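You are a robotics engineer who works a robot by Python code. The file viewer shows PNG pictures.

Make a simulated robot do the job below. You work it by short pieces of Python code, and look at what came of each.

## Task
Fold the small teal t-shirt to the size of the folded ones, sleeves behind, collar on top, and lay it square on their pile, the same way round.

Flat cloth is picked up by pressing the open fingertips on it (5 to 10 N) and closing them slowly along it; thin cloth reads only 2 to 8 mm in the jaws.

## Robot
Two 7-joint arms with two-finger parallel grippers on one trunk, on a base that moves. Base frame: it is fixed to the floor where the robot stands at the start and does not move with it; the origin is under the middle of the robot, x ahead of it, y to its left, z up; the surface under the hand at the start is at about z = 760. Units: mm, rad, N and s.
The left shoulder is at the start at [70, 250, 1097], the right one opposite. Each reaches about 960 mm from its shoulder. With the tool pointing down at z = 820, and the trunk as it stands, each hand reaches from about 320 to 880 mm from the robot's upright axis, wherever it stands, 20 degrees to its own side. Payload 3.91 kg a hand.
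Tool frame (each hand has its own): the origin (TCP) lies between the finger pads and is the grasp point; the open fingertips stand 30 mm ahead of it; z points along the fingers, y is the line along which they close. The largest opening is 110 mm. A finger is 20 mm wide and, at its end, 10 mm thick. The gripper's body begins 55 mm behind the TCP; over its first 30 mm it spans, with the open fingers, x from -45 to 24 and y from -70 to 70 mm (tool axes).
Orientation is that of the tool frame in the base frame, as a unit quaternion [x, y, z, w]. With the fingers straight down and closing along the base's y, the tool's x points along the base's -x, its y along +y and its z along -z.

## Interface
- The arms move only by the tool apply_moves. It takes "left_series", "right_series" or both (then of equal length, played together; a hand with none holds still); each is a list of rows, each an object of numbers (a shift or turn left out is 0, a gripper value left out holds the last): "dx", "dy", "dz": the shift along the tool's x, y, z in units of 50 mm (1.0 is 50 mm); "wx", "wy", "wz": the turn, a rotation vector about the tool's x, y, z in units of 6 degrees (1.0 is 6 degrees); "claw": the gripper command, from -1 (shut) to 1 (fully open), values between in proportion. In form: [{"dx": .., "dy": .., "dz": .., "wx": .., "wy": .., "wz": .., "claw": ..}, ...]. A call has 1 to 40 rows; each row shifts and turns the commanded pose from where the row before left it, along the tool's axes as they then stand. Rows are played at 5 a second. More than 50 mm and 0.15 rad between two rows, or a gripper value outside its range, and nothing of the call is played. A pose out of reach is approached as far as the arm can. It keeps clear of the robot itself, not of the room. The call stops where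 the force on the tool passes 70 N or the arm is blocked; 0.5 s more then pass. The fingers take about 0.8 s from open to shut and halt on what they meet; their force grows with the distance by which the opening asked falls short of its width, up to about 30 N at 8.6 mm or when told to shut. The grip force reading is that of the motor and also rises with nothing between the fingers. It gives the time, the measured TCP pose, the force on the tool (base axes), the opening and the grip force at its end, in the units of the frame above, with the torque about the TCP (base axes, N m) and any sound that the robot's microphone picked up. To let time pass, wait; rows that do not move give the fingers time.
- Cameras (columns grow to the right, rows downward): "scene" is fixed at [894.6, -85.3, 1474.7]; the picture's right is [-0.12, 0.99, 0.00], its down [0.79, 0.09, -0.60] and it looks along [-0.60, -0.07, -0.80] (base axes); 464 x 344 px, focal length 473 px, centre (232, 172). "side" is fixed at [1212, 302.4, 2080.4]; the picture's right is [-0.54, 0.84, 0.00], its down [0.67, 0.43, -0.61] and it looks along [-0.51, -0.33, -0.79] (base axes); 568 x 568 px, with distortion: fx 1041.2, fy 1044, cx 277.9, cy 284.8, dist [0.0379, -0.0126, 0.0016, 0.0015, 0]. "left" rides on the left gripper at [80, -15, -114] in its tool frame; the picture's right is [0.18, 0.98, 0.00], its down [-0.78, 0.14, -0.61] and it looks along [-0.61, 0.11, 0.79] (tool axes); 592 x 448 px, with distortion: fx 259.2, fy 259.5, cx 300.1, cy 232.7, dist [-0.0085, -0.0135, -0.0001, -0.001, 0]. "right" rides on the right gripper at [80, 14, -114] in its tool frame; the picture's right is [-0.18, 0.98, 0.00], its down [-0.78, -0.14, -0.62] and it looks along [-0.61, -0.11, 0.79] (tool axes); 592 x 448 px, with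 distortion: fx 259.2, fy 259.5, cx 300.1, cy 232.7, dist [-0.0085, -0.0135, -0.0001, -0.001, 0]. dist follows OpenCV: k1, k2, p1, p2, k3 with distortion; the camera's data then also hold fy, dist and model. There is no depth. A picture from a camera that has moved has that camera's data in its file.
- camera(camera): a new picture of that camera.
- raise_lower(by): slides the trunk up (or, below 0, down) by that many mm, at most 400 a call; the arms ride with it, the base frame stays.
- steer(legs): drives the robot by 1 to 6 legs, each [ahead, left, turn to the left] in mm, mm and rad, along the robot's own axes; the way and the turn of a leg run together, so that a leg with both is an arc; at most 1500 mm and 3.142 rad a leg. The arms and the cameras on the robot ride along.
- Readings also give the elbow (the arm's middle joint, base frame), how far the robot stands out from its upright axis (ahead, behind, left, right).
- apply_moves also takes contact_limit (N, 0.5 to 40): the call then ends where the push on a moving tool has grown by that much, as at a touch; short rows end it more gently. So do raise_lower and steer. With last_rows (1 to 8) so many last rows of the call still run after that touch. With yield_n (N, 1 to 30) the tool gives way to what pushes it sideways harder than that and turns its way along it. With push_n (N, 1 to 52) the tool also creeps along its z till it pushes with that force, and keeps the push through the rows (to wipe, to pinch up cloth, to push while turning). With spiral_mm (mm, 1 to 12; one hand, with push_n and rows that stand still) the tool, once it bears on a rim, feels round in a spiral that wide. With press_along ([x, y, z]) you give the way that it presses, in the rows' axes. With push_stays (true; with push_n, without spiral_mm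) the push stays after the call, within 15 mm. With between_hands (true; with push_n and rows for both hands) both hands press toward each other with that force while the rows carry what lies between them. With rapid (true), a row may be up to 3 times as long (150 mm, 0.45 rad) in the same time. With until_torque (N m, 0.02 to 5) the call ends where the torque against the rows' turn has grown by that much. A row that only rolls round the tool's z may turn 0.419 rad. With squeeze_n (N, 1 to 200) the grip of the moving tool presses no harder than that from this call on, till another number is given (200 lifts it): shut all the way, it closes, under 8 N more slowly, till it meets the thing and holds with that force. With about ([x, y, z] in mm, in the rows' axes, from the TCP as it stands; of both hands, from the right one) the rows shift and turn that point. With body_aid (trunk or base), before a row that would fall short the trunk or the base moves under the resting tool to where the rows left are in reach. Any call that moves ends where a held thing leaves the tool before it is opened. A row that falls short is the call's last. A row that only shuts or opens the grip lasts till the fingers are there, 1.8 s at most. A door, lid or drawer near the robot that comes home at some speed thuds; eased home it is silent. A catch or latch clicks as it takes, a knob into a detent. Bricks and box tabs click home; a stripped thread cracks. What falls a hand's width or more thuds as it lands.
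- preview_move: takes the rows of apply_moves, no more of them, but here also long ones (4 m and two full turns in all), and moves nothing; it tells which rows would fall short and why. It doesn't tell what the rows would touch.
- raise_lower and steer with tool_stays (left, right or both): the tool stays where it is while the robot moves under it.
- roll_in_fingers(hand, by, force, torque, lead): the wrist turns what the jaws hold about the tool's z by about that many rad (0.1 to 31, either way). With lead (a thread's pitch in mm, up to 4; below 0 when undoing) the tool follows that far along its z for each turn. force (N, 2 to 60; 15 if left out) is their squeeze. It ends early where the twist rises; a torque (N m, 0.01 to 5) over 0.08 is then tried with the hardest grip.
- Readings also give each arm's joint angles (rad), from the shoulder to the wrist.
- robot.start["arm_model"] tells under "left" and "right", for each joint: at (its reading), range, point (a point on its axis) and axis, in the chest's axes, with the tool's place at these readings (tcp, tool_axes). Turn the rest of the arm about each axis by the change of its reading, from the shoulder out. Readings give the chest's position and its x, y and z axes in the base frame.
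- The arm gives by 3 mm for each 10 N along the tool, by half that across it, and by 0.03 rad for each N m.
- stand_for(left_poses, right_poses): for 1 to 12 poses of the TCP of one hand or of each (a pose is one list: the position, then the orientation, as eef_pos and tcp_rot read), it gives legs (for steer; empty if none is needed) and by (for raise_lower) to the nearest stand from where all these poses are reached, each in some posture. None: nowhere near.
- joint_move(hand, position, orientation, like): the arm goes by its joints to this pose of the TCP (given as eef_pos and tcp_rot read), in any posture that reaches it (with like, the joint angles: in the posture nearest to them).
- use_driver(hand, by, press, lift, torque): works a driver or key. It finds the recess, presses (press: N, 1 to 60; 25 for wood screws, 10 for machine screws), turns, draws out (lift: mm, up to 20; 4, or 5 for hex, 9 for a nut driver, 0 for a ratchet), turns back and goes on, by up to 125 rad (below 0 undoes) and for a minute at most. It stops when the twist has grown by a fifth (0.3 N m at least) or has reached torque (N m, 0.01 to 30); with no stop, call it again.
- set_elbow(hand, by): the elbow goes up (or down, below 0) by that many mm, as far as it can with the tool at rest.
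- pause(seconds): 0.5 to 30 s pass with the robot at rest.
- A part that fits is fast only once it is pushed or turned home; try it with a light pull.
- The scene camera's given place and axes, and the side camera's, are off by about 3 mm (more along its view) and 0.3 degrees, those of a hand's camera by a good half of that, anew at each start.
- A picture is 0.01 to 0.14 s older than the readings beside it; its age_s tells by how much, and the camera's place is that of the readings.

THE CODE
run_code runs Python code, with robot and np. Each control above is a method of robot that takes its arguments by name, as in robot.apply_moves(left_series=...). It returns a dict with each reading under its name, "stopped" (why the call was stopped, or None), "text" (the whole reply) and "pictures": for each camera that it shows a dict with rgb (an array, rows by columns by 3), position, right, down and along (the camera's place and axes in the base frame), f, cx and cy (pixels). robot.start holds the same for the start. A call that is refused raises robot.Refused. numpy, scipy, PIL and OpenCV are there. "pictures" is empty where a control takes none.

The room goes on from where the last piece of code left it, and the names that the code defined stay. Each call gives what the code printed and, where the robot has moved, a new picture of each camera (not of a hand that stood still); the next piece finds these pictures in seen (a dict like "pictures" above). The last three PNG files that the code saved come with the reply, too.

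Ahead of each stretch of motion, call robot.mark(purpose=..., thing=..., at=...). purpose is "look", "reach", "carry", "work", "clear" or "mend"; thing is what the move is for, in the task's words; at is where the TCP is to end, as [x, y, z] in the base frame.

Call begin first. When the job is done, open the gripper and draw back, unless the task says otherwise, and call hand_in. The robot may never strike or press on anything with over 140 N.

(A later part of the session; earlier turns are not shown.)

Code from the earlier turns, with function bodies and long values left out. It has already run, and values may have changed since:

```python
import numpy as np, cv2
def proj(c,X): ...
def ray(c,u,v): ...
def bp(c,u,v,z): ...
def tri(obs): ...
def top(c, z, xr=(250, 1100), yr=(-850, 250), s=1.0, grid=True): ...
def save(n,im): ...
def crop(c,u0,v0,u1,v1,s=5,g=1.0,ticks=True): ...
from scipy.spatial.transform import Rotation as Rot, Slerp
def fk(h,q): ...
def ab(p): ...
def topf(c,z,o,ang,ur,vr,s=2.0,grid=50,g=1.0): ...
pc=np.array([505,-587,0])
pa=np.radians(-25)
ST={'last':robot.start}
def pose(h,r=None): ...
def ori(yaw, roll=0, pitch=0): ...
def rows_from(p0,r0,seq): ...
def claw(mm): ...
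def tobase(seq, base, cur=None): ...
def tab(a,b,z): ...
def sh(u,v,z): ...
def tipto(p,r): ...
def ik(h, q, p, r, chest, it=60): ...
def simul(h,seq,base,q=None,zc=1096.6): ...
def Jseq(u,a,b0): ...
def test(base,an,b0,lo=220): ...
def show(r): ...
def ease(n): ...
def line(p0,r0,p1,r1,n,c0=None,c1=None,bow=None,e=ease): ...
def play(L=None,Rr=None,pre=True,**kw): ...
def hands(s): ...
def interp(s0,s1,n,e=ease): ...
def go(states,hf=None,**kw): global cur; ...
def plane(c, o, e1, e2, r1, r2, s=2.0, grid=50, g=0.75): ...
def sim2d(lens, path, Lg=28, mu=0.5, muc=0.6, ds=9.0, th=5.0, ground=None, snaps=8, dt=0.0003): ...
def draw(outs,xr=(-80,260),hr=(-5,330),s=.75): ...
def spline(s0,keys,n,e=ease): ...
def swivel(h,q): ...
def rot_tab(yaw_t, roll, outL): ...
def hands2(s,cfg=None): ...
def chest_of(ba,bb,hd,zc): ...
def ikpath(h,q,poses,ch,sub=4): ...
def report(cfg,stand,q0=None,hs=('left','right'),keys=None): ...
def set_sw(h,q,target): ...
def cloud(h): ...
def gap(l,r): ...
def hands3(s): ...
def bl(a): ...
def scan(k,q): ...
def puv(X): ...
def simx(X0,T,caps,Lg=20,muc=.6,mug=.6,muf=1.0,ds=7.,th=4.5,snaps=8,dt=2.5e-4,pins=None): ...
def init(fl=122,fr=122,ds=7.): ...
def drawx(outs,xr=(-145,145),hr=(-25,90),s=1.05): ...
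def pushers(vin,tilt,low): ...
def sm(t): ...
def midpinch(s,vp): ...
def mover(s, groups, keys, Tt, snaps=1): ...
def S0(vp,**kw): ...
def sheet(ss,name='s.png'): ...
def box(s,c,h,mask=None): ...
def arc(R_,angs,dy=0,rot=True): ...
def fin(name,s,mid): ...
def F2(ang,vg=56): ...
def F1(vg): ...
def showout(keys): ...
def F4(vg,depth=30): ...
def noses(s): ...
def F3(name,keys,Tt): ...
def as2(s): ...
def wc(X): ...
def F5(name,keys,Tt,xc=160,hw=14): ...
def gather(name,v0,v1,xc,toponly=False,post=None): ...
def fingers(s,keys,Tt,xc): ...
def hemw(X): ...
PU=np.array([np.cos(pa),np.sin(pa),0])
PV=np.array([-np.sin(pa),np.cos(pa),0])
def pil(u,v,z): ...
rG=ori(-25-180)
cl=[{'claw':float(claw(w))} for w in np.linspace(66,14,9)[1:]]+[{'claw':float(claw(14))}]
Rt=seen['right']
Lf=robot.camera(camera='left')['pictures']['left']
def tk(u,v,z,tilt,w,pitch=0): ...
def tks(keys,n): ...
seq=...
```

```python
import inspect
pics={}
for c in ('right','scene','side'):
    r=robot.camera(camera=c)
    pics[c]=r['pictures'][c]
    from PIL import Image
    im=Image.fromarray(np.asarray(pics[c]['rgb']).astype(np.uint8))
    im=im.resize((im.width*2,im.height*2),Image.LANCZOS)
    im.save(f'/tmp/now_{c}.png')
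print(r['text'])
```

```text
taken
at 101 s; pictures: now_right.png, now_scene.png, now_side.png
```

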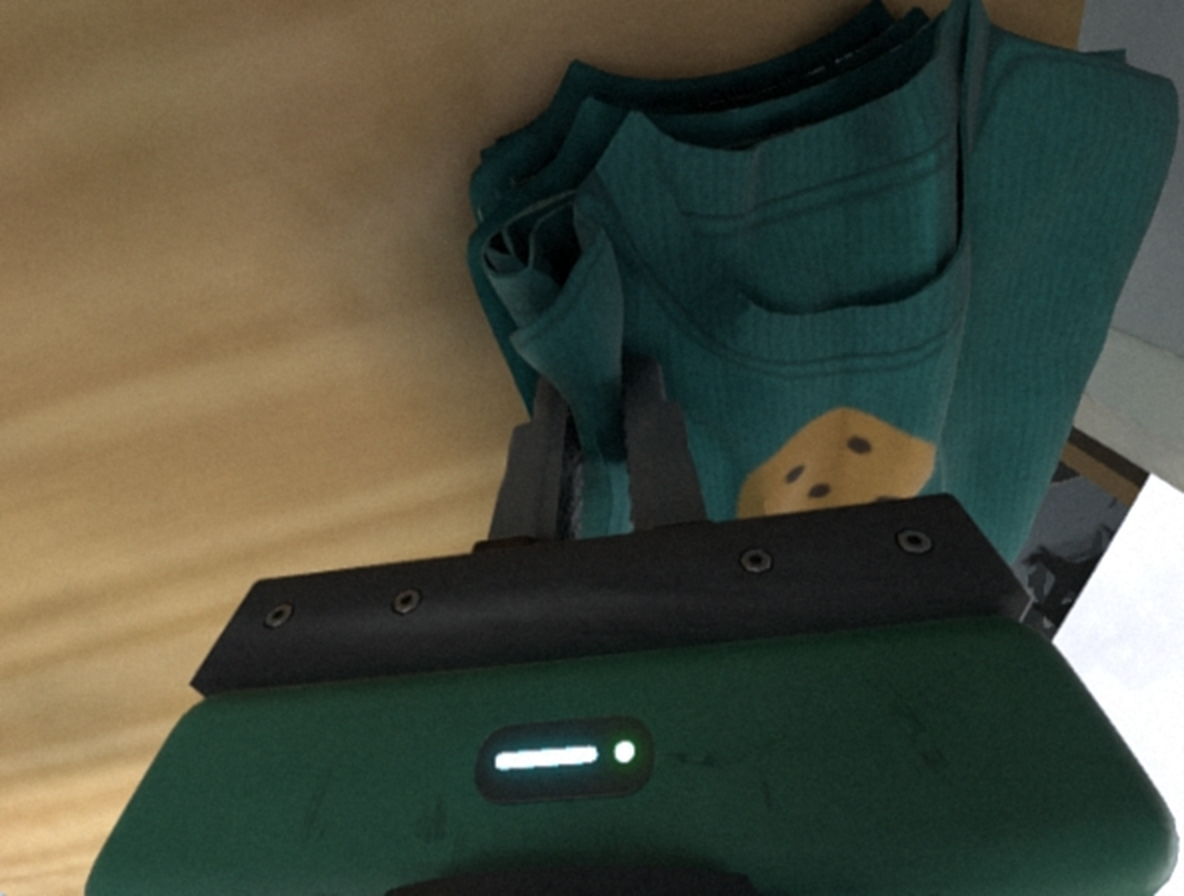

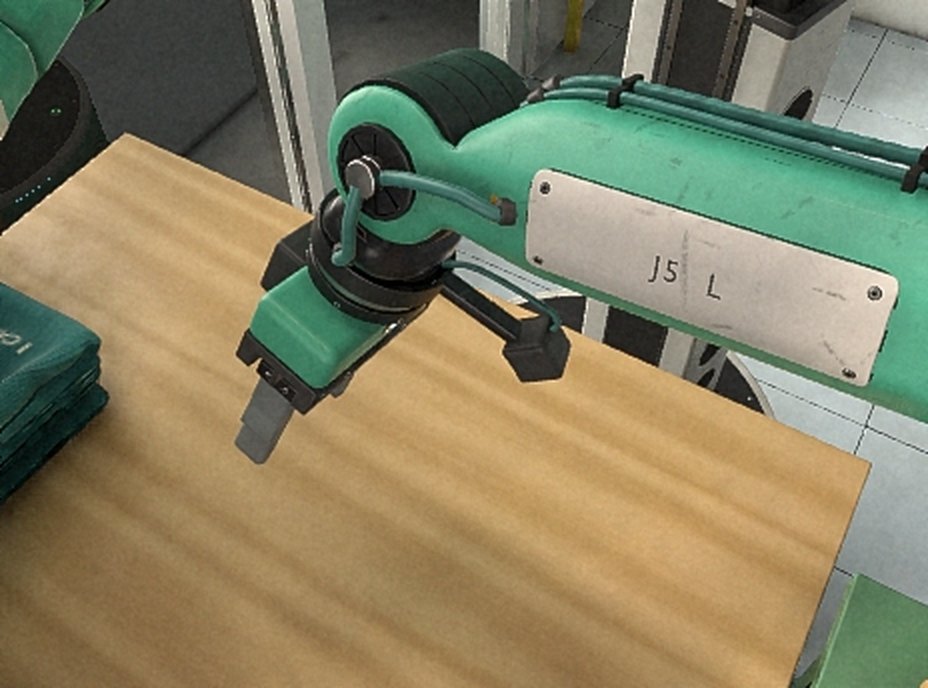

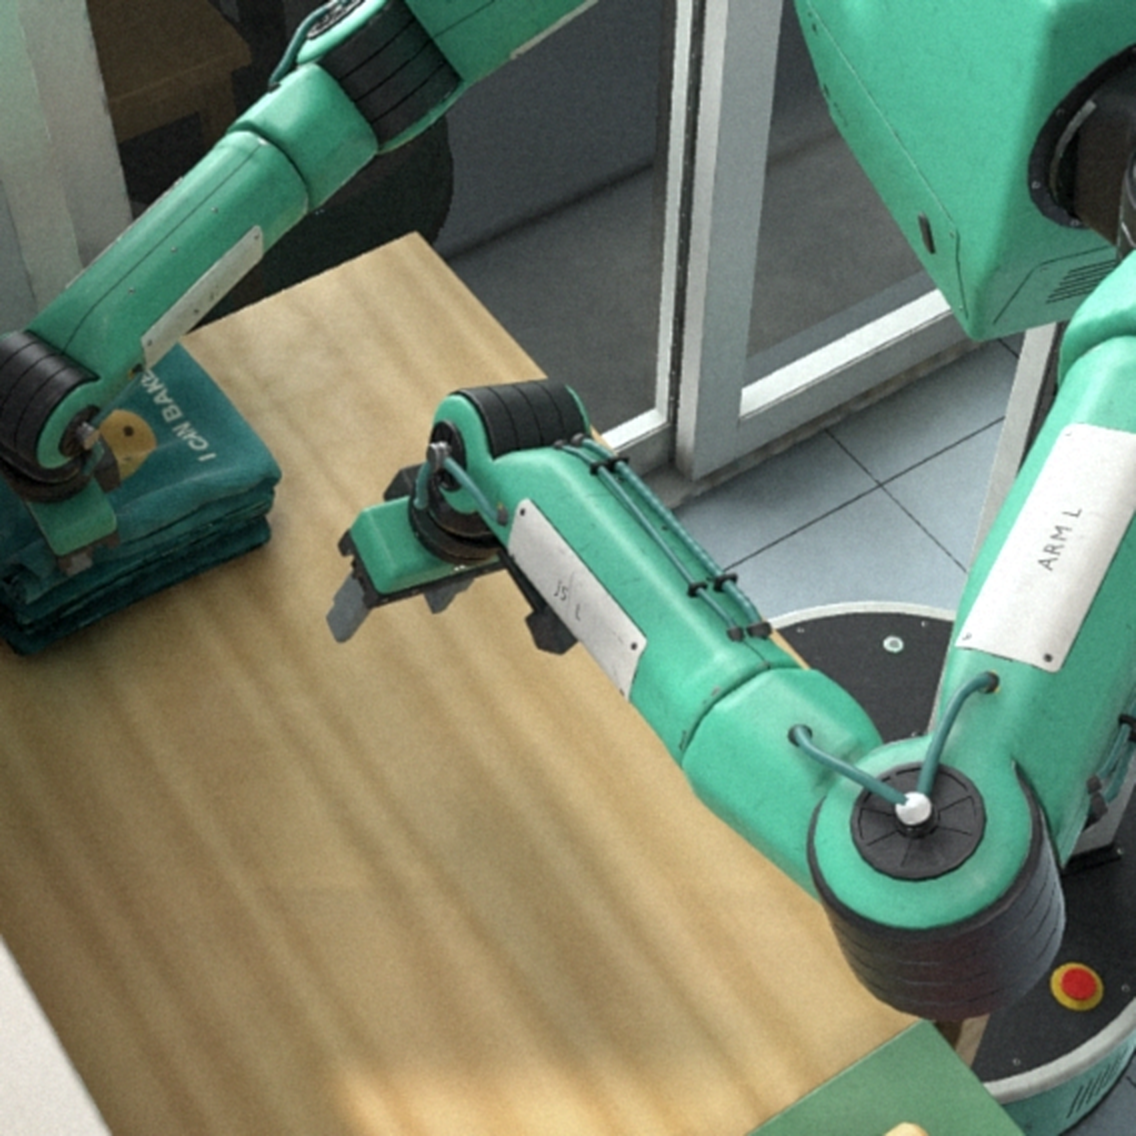

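```python
robot.mark(purpose="mend",thing="tuck the left shoulder of the teal t-shirt",at=[float(x) for x in tk(48,30,935,0,66)[0]])
seq=tks([(58,78,836,13,14),(58,78,846,42,14)],6)+[tk(58,78,848,42,22)]+tks([(58,78,848,42,22),(58,95,853,45,24),(58,112,860,45,26),(56,122,885,35,40),(52,90,925,12,66),(48,30,935,0,66)],15)
r=play(None,seq)
print(r['text'][:600] if r else None)
```

```text
t 106.4 stopped None base [121.1, 10.4, -0.674] chest [130.2, 8.0, 1315.6]
left [ 594.1 -214.4 1029.8] [ 630.   40. 1030.] z [ 0.077 -0.412 -0.908] F [0.9, -0.7, 1.3] open 60.5 grip 0.0 elbow [ 594.  471. 1272.]
right [ 561.1 -580.4  965.4] [ 746. -309.  965.] z [-0.002 -0.002 -1.   ] F [-0.3, 0.0, 0.2] open 65.7 grip 0.0 elbow [ 397. -444. 1179.]
clock: 106.4
left_eef_pos: [594.1, -214.4, 1029.8]
left_tcp_rot: [0.837, 0.504, -0.075, 0.201]
left_wrist_force: [0.9, -0.7, 1.3]
left_torque: [0.16, 0.12, -0.05]
left_opening: 60.5
left_finger_force: 0.0
left_joint angles: [1.431, 0.805, -1.745, 2.171, 1.021, -1.077, 0.119]
left_elbow: [732.9, 195.0, 1271.8]
right_eef_pos: [561.1, -580.4, 965.4]
right_tcp_rot: [0.976, -0.216, -0.001, 0.001]
right_wrist_force: [-0.3, 0.0, 0.2]
right_torque: [-0.01, -0.04, -0.01]
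right_opening: 65.7
right_finger_force: 0.0
right_joint angles: [1.171, 0.461, -1.281, 1.204, -1.943, 1.534, 0.456]
right_elbow: [187
at 106 s; pictures: scene, right, side
```

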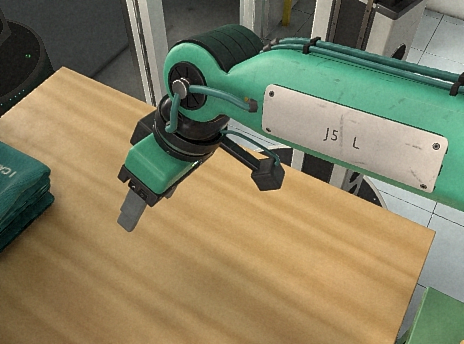

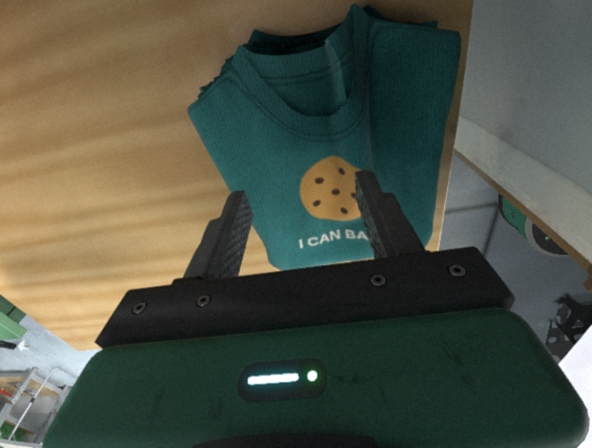

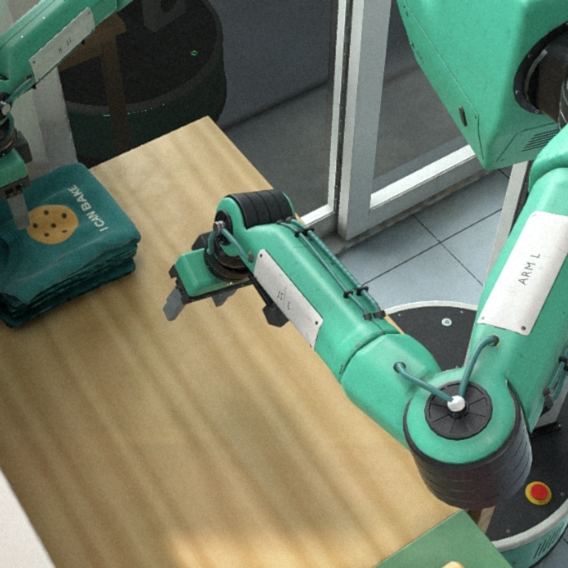

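```python
c=seen['right']
save('/tmp/a.png',topf(c,838,pc,pa,(-150,180),(-170,170),2.6,g=0.65,grid=50))
save('/tmp/b.png',crop(c,170,0,480,280,3,0.6))
save('/tmp/c.png',crop(seen['side'],0,140,160,340,5,0.65))
```

```text
at 106 s; pictures: a.png, b.png, c.png
```

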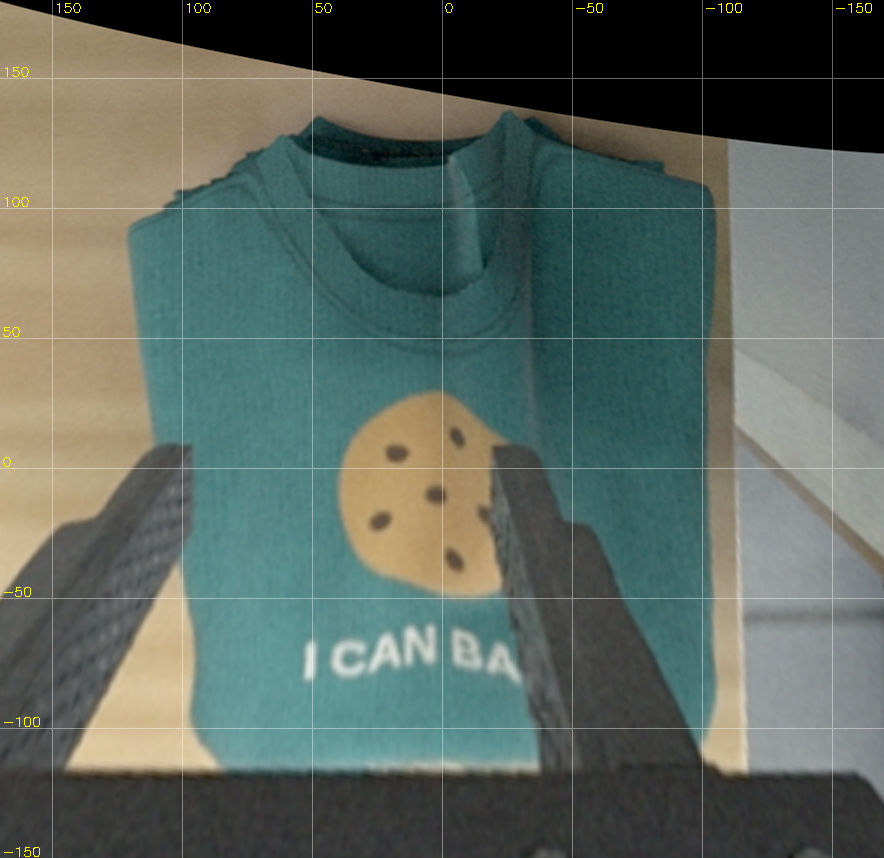

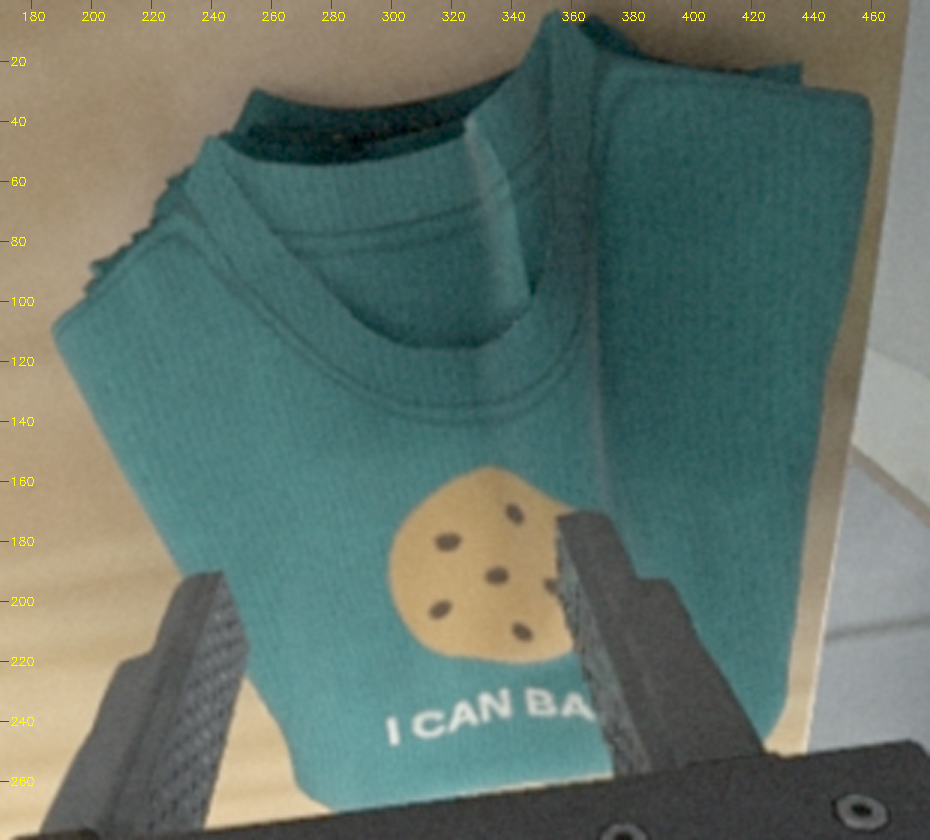

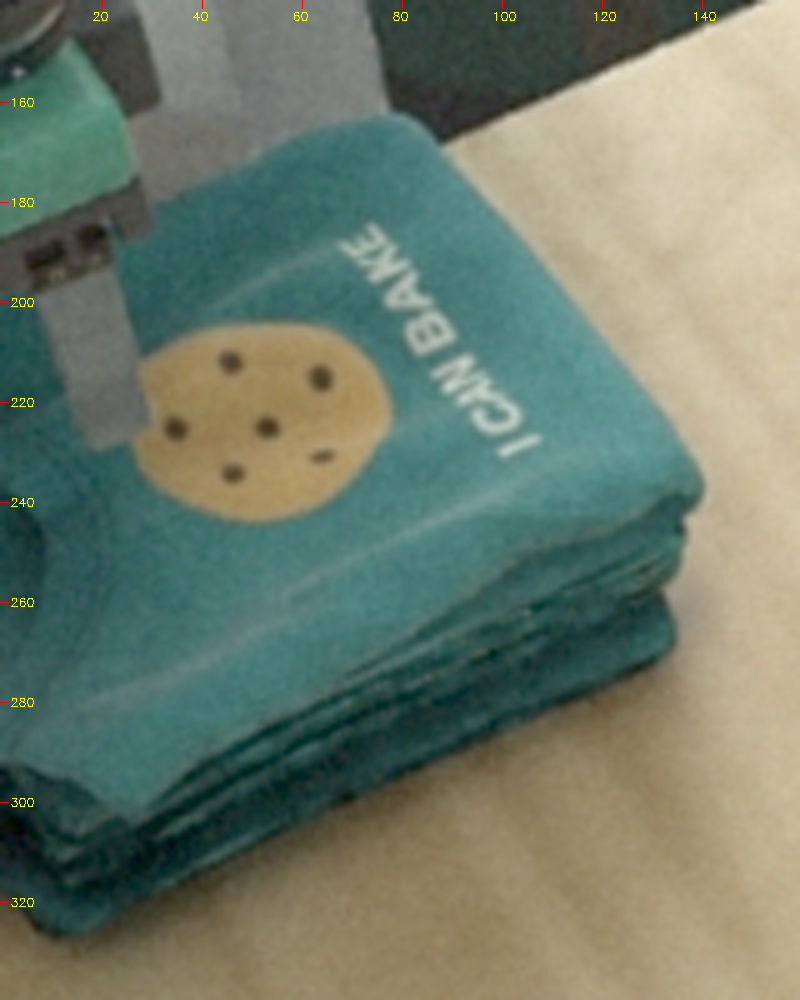

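```python
cr,cs=seen['right'],seen['side']
for name,a,b in [('Lshoulder',(187,109),(27,302)),('chipL1',(319,180),(46.5,234)),('chipL2',(316,203),(64.5,231)),('chipmid',(335,191.5),(53.5,225)),('chiptop',(341,171),(35,225.5)),('chipbot',(343,210),(64,215)),('I',(301,243),(103,228))]:
    try:
        X=tri([(cr,a),(cs,b)])
    except Exception as e:
        print('err',e);break
    print(name,X, puv(X[0] if isinstance(X,tuple) else X))
```

```text
err not enough values to unpack (expected 3, got 2)
at 106 s; pictures: none, as the robot has not moved
```

```python
for name,a,b in [('Lshoulder',(187,109),(27,302)),('chipL1',(319,180),(46.5,234)),('chipL2',(316,203),(64.5,231)),('chipmid',(335,191.5),(53.5,225)),('chiptop',(341,171),(35,225.5)),('chipbot',(343,210),(64,215)),('I',(301,243),(103,228))]:
    X,res=tri([(cr,*a),(cs,*b)])
    print(name,puv(X),res)
for z in (820,830,840,850):
    print(z,'Rsh',puv(bp(cr,459,35,z)),'Rmid',puv(bp(cr,443,130,z)),'Rnear',puv(bp(cr,432,230,z)),'Lsh',puv(bp(cr,187,109,z)),'Lmid',puv(bp(cr,230,190,z)),'Lnear',puv(bp(cr,268,260,z)))
save('/tmp/c.png',topf(cs,835,pc,pa,(-150,180),(-170,170),2.6,g=0.65,grid=50))
```

```text
Lshoulder [ 89. 120. 838.] [array([1.6, 4.5]), array([-2.2,  1.3])]
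chipL1 [  7.  17. 841.] [array([0.3, 0.5]), array([-0.2,  0.3])]
chipL2 [-20.  24. 839.] [array([0.1, 0.2]), array([-0.1,  0.1])]
chipmid [-11.   2. 837.] [array([0.2, 0.4]), array([-0.2,  0.2])]
chiptop [ 16.  -5. 846.] [array([0.1, 0.1]), array([-0.1,  0.1])]
chipbot [-33.  -4. 842.] [array([0.3, 0.4]), array([-0.2,  0.3])]
I [-74.  50. 838.] [array([0.2, 0.3]), array([-0.1,  0.3])]
820 Rsh [ 105. -111.  820.] Rmid [  29. -109.  820.] Rnear [ -97. -114.  820.] Lsh [ 90. 128. 820.] Lmid [  3. 118. 820.] Lnear [-111.  103.  820.]
830 Rsh [ 106. -107.  830.] Rmid [  32. -104.  830.] Rnear [ -89. -109.  830.] Lsh [ 92. 124. 830.] Lmid [  7. 114. 830.] Lnear [-102.  100.  830.]
840 Rsh [ 107. -102.  840.] Rmid [ 36. -99. 840.] Rnear [ -80. -104.  840.] Lsh [ 93. 119. 840.] Lmid [ 12. 110. 840.] Lnear [-92.  96. 840.]
850 Rsh [107. -97. 850.] Rmid [ 40. -95. 850.] Rnear [-71. -99. 850.] Lsh [ 95. 115. 850.] Lmid [ 17. 106. 850.] Lnear [-83.  93. 850.]
at 106 s; pictures: c.png
```

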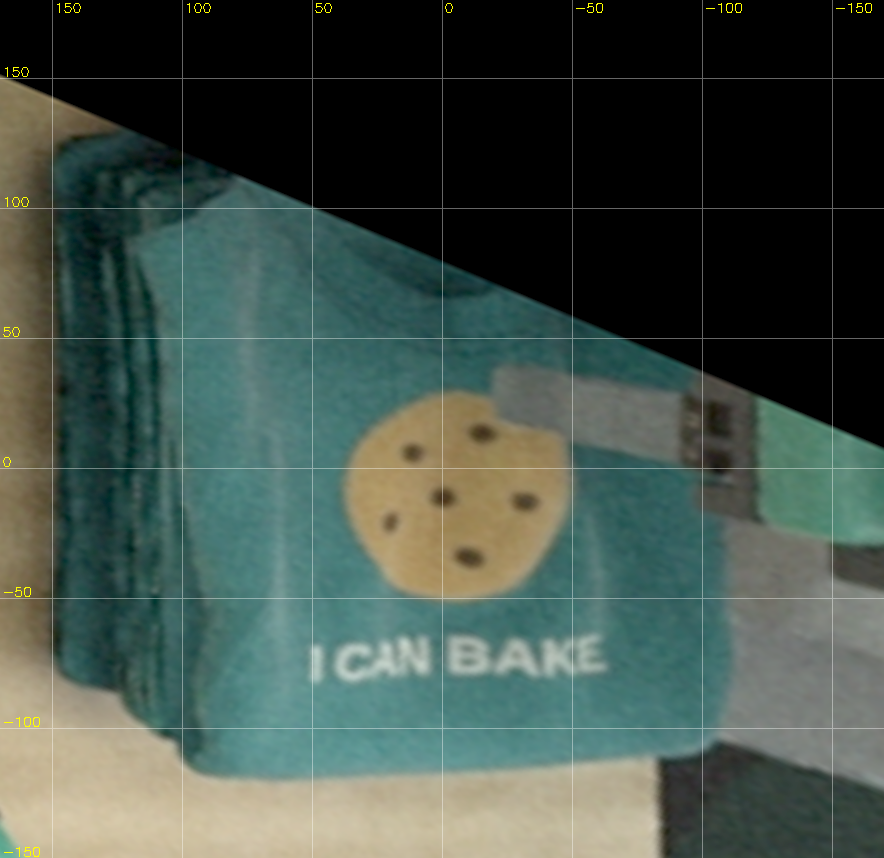

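```python
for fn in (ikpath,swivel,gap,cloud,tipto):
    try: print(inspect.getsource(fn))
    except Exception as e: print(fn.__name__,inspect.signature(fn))
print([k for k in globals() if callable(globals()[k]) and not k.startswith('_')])
print(robot.start['arm_model']['right'])
print(ab(pil(72,-65,832)), ST['last']['right_joint angles'])
```

```text
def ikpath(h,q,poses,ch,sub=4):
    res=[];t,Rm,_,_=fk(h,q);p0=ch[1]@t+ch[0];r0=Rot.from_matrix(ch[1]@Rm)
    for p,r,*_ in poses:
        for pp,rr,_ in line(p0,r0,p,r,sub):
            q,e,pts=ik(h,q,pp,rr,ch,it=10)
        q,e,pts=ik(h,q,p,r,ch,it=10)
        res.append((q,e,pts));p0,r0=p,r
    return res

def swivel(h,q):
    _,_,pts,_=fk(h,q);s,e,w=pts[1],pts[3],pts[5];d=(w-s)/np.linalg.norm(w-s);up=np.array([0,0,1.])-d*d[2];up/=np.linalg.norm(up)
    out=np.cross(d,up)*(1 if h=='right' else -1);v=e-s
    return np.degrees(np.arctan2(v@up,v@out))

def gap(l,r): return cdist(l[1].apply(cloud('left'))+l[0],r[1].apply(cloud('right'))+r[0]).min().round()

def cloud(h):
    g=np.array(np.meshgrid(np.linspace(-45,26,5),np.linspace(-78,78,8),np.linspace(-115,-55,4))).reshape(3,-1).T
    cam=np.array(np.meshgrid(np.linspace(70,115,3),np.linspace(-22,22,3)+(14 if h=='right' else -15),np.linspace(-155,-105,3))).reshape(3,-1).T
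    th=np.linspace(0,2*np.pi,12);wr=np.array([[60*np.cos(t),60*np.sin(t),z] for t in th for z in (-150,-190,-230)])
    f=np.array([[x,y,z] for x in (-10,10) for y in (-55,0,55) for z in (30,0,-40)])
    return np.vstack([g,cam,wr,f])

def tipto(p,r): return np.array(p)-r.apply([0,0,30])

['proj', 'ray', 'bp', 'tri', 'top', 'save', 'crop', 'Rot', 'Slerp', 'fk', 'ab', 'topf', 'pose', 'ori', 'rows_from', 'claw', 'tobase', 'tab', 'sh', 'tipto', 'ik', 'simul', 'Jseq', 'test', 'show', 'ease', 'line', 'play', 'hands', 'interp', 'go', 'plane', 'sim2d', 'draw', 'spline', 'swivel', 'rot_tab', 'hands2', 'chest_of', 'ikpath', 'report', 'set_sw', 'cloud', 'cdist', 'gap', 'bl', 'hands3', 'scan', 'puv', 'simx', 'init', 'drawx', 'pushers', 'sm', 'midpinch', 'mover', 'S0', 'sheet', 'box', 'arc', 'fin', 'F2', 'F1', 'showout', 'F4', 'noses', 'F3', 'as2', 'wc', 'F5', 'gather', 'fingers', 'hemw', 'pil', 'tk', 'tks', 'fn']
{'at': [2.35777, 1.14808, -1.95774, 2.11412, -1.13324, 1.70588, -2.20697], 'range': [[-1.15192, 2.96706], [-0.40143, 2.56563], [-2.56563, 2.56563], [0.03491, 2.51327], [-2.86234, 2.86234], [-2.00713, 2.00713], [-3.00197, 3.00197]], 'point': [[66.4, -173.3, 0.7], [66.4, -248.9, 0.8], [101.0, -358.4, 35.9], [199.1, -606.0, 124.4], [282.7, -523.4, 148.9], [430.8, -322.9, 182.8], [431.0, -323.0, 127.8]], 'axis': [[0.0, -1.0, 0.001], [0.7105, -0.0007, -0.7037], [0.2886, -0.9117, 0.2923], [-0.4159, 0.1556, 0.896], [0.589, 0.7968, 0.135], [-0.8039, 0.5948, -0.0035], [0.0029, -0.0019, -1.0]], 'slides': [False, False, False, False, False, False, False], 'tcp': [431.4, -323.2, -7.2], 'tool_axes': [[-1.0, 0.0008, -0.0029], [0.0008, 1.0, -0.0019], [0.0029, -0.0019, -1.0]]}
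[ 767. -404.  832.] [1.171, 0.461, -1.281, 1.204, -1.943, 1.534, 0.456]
at 106 s; pictures: none, as the robot has not moved
```

```python
L=ST['last']
print(L['chest axes'])
ch=(np.array(L['chest position']),np.array(L['chest axes']).reshape(3,3).T)
q0=np.array(L['right_joint angles'])
t,Rm,pts,_=fk('right',q0);print(ch[1]@t+ch[0],L['right_eef_pos'],ab(ch[1]@pts[3]+ch[0]),swivel('right',q0))
keys=[tk(72,-65,880,0,64),tk(72,-65,832,0,64),tk(72,-65,840,-12,14),tk(72,-65,842,-22,14),tk(72,-100,852,-12,26)]
for sw in (None,0,20,40,60):
    qq=q0 if sw is None else set_sw('right',q0,sw)
    print('sw',sw)
    for q,e,pts in ikpath('right',qq,keys,ch):
        print('  e',round(e),q.round(2),'sw',round(swivel('right',q)),'el',ab(pts[3]),'wr',ab(pts[5]))
```

```text
[[0.7792, -0.6267, -0.0043], [0.6267, 0.7792, -0.0006], [0.0038, -0.0022, 1.0]]
[ 559.76064499 -578.27446874  968.12676068] [561.1, -580.4, 965.4] [ 400. -443. 1179.] -16.15319572559253
sw None
  e 0 [ 1.15  0.43 -1.28  0.85 -1.93  1.4   0.16] sw -15 el [ 405. -432. 1170.] wr [ 767. -404. 1100.]
  e 0 [ 1.11  0.37 -1.29  0.73 -1.94  1.32  0.1 ] sw -14 el [ 410. -412. 1151.] wr [ 767. -404. 1052.]
  e 0 [ 1.1   0.37 -1.18  0.62 -1.78  1.34 -0.08] sw -19 el [ 410. -412. 1150.] wr [ 766. -449. 1055.]
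  e 0 [ 1.11  0.32 -1.09  0.43 -1.66  1.39 -0.27] sw -23 el [ 422. -396. 1153.] wr [ 765. -486. 1046.]
  e 0 [ 1.13  0.38 -1.17  0.53 -1.76  1.36 -0.16] sw -19 el [ 414. -415. 1162.] wr [ 765. -484. 1067.]
sw 0
  e 0 [ 1.27  0.44 -1.57  0.85 -1.69  1.29  0.18] sw 1 el [ 414. -440. 1205.] wr [ 767. -404. 1100.]
  e 0 [ 1.21  0.38 -1.58  0.73 -1.69  1.22  0.13] sw 1 el [ 420. -419. 1181.] wr [ 767. -404. 1052.]
  e 0 [ 1.18  0.39 -1.46  0.62 -1.53  1.26 -0.07] sw -4 el [ 417. -420. 1174.] wr [ 766. -449. 1055.]
  e 0 [ 1.16  0.34 -1.36  0.43 -1.4   1.33 -0.27] sw -8 el [ 425. -402. 1168.] wr [ 765. -486. 1046.]
  e 0 [ 1.2   0.39 -1.45  0.53 -1.51  1.29 -0.16] sw -4 el [ 419. -422. 1182.] wr [ 765. -484. 1067.]
sw 20
  e 0 [ 1.41  0.42 -1.94  0.85 -1.39  1.15  0.18] sw 20 el [ 430. -436. 1249.] wr [ 767. -404. 1100.]
  e 0 [ 1.33  0.36 -1.94  0.73 -1.38  1.1   0.12] sw 20 el [ 436. -416. 1217.] wr [ 767. -404. 1052.]
  e 0 [ 1.28  0.38 -1.8   0.62 -1.22  1.16 -0.09] sw 14 el [ 428. -421. 1203.] wr [ 766. -449. 1055.]
  e 0 [ 1.23  0.34 -1.69  0.42 -1.09  1.27 -0.29] sw 10 el [ 432. -405. 1186.] wr [ 765. -486. 1046.]
  e 0 [ 1.29  0.39 -1.79  0.53 -1.2   1.21 -0.18] sw 14 el [ 427. -423. 1206.] wr [ 765. -484. 1067.]
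sw 40
  e 0 [ 1.53  0.35 -2.28  0.85 -1.07  1.02  0.13] sw 38 el [ 448. -419. 1287.] wr [ 767. -404. 1100.]
  e 0 [ 1.43  0.31 -2.27  0.73 -1.06  0.99  0.08] sw 39 el [ 453. -402. 1247.] wr [ 767. -404. 1052.]
  e 0 [ 1.37  0.35 -2.12  0.62 -0.91  1.08 -0.14] sw 32 el [ 441. -414. 1228.] wr [ 766. -449. 1055.]
  e 0 [ 1.29  0.33 -2.    0.42 -0.79  1.21 -0.33] sw 27 el [ 440. -402. 1202.] wr [ 765. -486. 1046.]
  e 0 [ 1.36  0.36 -2.1   0.53 -0.9   1.14 -0.22] sw 31 el [ 438. -417. 1227.] wr [ 765. -484. 1067.]
sw 60
  e 0 [ 1.58  0.3  -2.46  0.85 -0.88  0.95  0.08] sw 49 el [ 458. -404. 1304.] wr [ 767. -404. 1100.]
  e 0 [ 1.47  0.27 -2.44  0.73 -0.87  0.93  0.03] sw 49 el [ 462. -390. 1261.] wr [ 767. -404. 1052.]
  e 0 [ 1.41  0.32 -2.29  0.62 -0.74  1.04 -0.18] sw 41 el [ 448. -406. 1241.] wr [ 766. -449. 1055.]
  e 0 [ 1.32  0.31 -2.17  0.42 -0.62  1.19 -0.36] sw 36 el [ 444. -399. 1209.] wr [ 765. -486. 1046.]
  e 0 [ 1.4   0.34 -2.27  0.53 -0.72  1.1  -0.26] sw 41 el [ 444. -411. 1237.] wr [ 765. -484. 1067.]
at 106 s; pictures: none, as the robot has not moved
```

```python
robot.mark(purpose="mend",thing="tuck the right shoulder of the teal t-shirt",at=[float(x) for x in tk(72,-70,832,0,54)[0]])
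seq=tks([(48,30,935,0,66),(58,-20,922,0,60),(68,-58,898,0,56),(72,-70,868,0,54),(72,-70,846,0,54),(72,-70,838,0,54)],9)
r=play(None,seq)
if r and not r['stopped']:
    rows=[{'claw':claw(54)}]*3+[{'claw':claw(w)} for w in np.linspace(54,14,9)[1:]]+[{'claw':claw(14)}]
    r=show(robot.apply_moves(right_series=rows,push_n=6))
    print(puv(pose('right')[0]))
```

```text
t 108.9 stopped None base [121.0, 10.4, -0.674] chest [129.8, 7.3, 1315.7]
left [ 593.8 -214.7 1029.9] [ 630.   40. 1030.] z [ 0.077 -0.412 -0.908] F [1.1, -0.7, 1.2] open 60.5 grip 0.0 elbow [ 594.  471. 1272.]
right [ 540.8 -681.1  866.8] [ 768. -409.  867.] z [ 0.001  0.004 -1.   ] F [-0.4, -0.3, 0.4] open 54.6 grip 0.0 elbow [ 405. -420. 1155.]
t 113.1 stopped None base [121.0, 10.4, -0.674] chest [129.2, 8.3, 1315.6]
left [ 593.9 -214.3 1029.9] [ 630.   40. 1030.] z [ 0.077 -0.412 -0.908] F [1.2, -1.0, 1.4] open 60.5 grip 0.1 elbow [ 594.  471. 1272.]
right [ 541.6 -680.6  860.8] [ 768. -408.  861.] z [ 0.008  0.007 -1.   ] F [-0.3, 1.5, 6.5] open 14.3 grip 3.1 elbow [ 407. -416. 1152.]
[ 73. -69. 861.]
at 113 s; pictures: scene, right, side
```

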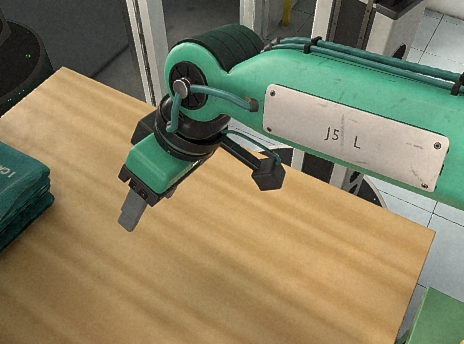

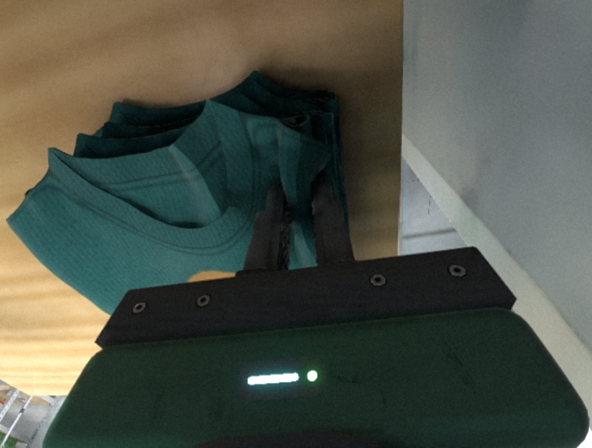

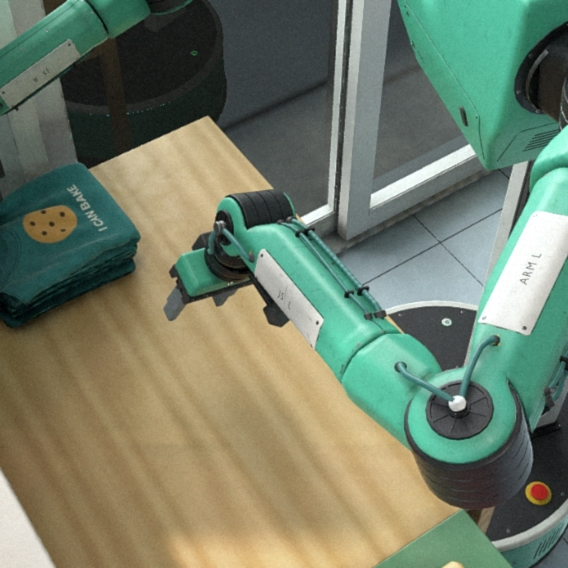

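```python
c=seen['right'];cR1=c;cS1=seen['side']
save('/tmp/a.png',topf(c,838,pc,pa,(-50,180),(-150,150),3,g=0.6,grid=50))
save('/tmp/b.png',crop(c,130,50,380,290,4,0.55))
save('/tmp/c.png',topf(seen['side'],838,pc,pa,(-150,180),(-170,170),2.6,g=0.65,grid=50))
for name,a,b in [('Rtip',(210,100),(354,4)),('Ltip',(50,149),(238,45)),('backfold',(173,146),(325,40)),('Lsh',(7,220),(187,109))]:
    X,res=tri([(c,*a),(cr,*b)]);print(name,puv(X),res)
```

```text
Rtip [135. -29. 820.] [array([-3.3, -5. ]), array([1.3, 4.1])]
Ltip [128.  63. 835.] [array([-0.2, -0.2]), array([0.1, 0.2])]
backfold [117.  -4. 831.] [array([-2.8, -3.3]), array([1.2, 2.9])]
Lsh [ 95. 117. 845.] [array([1. , 0.8]), array([-0.5, -0.8])]
at 113 s; pictures: a.png, b.png, c.png
```

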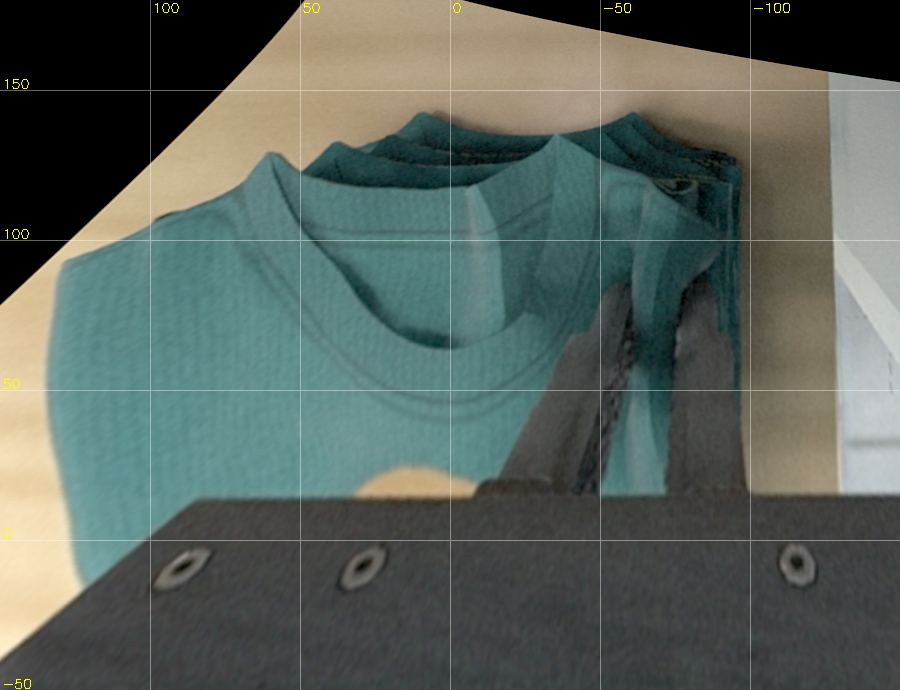

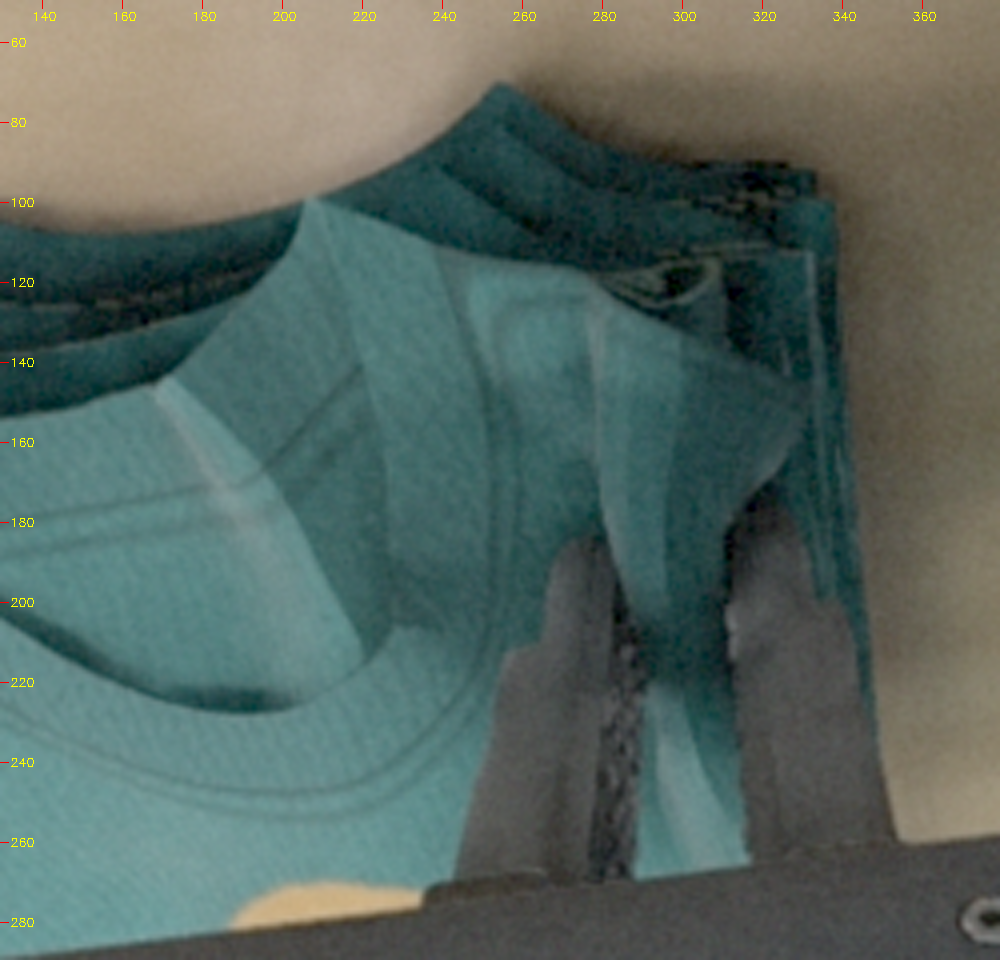

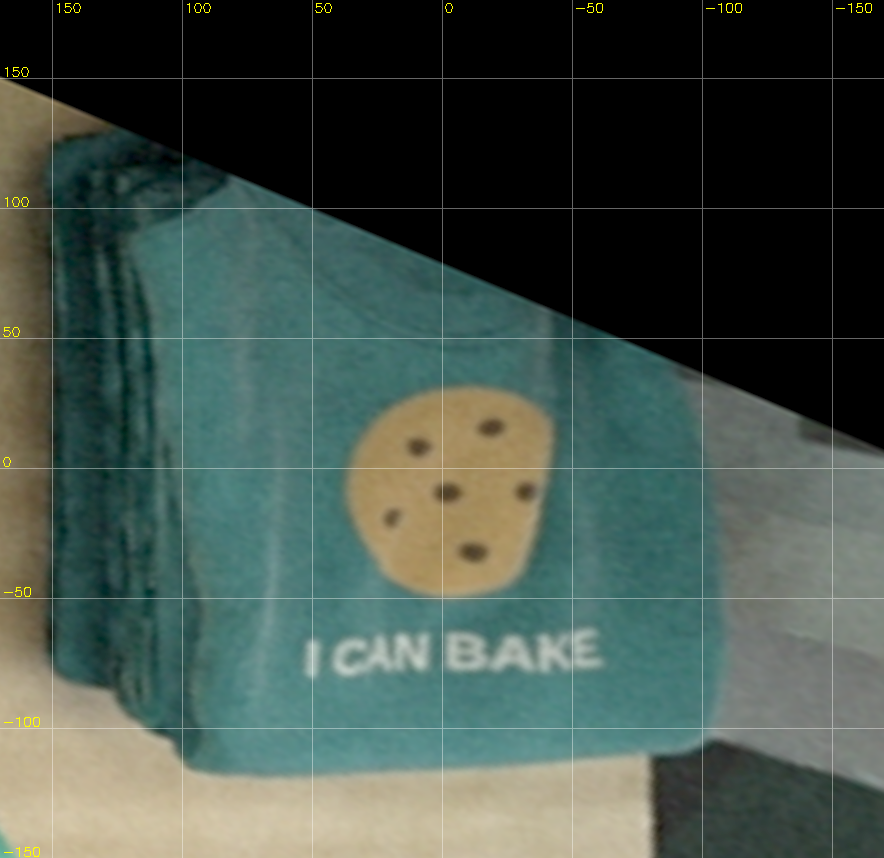

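```python
robot.mark(purpose="mend",thing="tuck the right shoulder of the teal t-shirt",at=[float(x) for x in tk(50,10,935,0,60)[0]])
seq=tks([(73,-69,833,0,14),(73,-70,838,-10,14),(73,-71,842,-22,14)],6)+[tk(73,-72,844,-22,22)]+tks([(73,-72,844,-22,22),(73,-88,848,-18,26),(73,-106,851,-13,28),(71,-108,880,-8,40),(62,-70,920,-3,55),(50,10,935,0,60)],15)
def play_on(seq,**kw):
    # plays the path; goes on from the nearest pose if the light hold on the ridge is reported lost
    for _ in range(3):
        r=play(None,seq,**kw)
        if r is None or not r['stopped']: return r
        if 'left the tool' not in str(r['stopped']): return r
        p,q=pose('right')
        d=[np.linalg.norm(p-s[0])+100*(q.inv()*s[1]).magnitude() for s in seq[:8]]
        seq=seq[int(np.argmin(d))+1:]
    return r
r=play_on(seq)
```

```text
t 113.9 stopped stopped in row 3 (right hand): the held thing left the tool; the commanded pose is now the measured one base [121.1, 10.4, -0.674] chest [129.6, 7.3, 1315.7]
left [ 593.8 -214.8 1030. ] [ 630.   40. 1030.] z [ 0.077 -0.412 -0.908] F [1.3, -0.7, 1.0] open 60.5 grip 0.0 elbow [ 594.  471. 1272.]
right [ 538.7 -686.2  863.9] [ 768. -414.  864.] z [ 0.057  0.13  -0.99 ] F [-0.2, 0.2, 0.4] open 13.9 grip 1.4 elbow [ 406. -417. 1151.]
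t 118.5 stopped None base [121.1, 10.4, -0.674] chest [129.7, 7.9, 1315.7]
left [ 594.1 -214.4 1029.8] [ 630.   40. 1030.] z [ 0.077 -0.412 -0.908] F [1.0, -1.1, 1.2] open 60.5 grip 0.1 elbow [ 594.  471. 1272.]
right [ 553.5 -597.7  965.3] [ 746. -327.  965.] z [-0.001 -0.004 -1.   ] F [-0.2, -0.5, 0.0] open 58.6 grip 0.1 elbow [ 393. -453. 1184.]
at 118 s; pictures: scene, right, side
```

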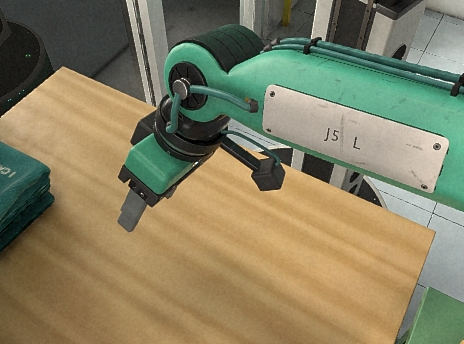

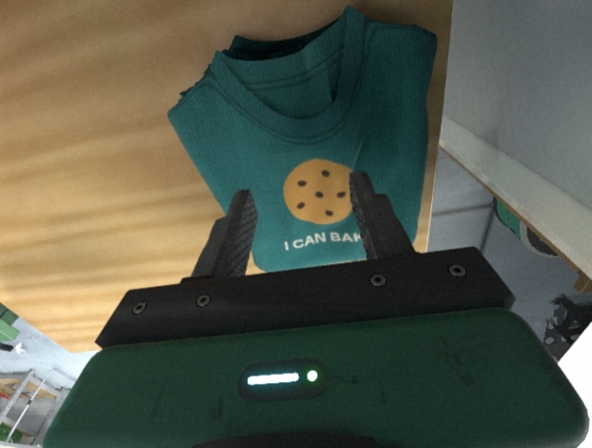

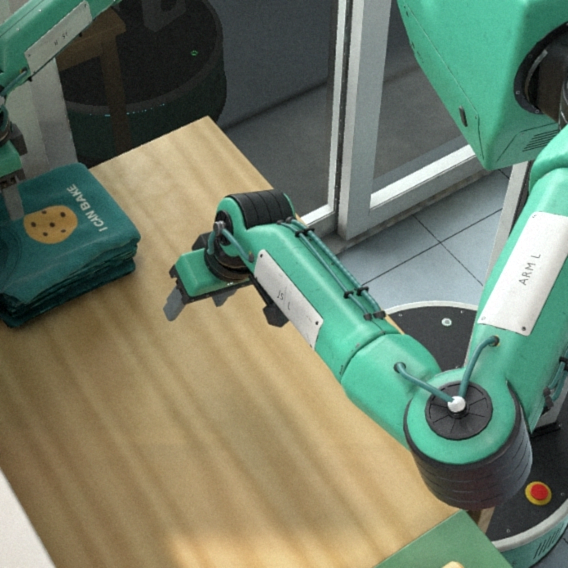

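```python
c=seen['right'];cR2=c;cS2=seen['side']
save('/tmp/a.png',topf(c,838,pc,pa,(-150,180),(-170,170),2.6,g=0.65,grid=50))
save('/tmp/b.png',crop(c,150,0,460,280,3,0.6))
save('/tmp/c.png',crop(seen['side'],0,140,160,340,5,0.65))
print(puv(np.array(c['position'])))
```

```text
[ 128.   -3. 1079.]
at 118 s; pictures: a.png, b.png, c.png
```

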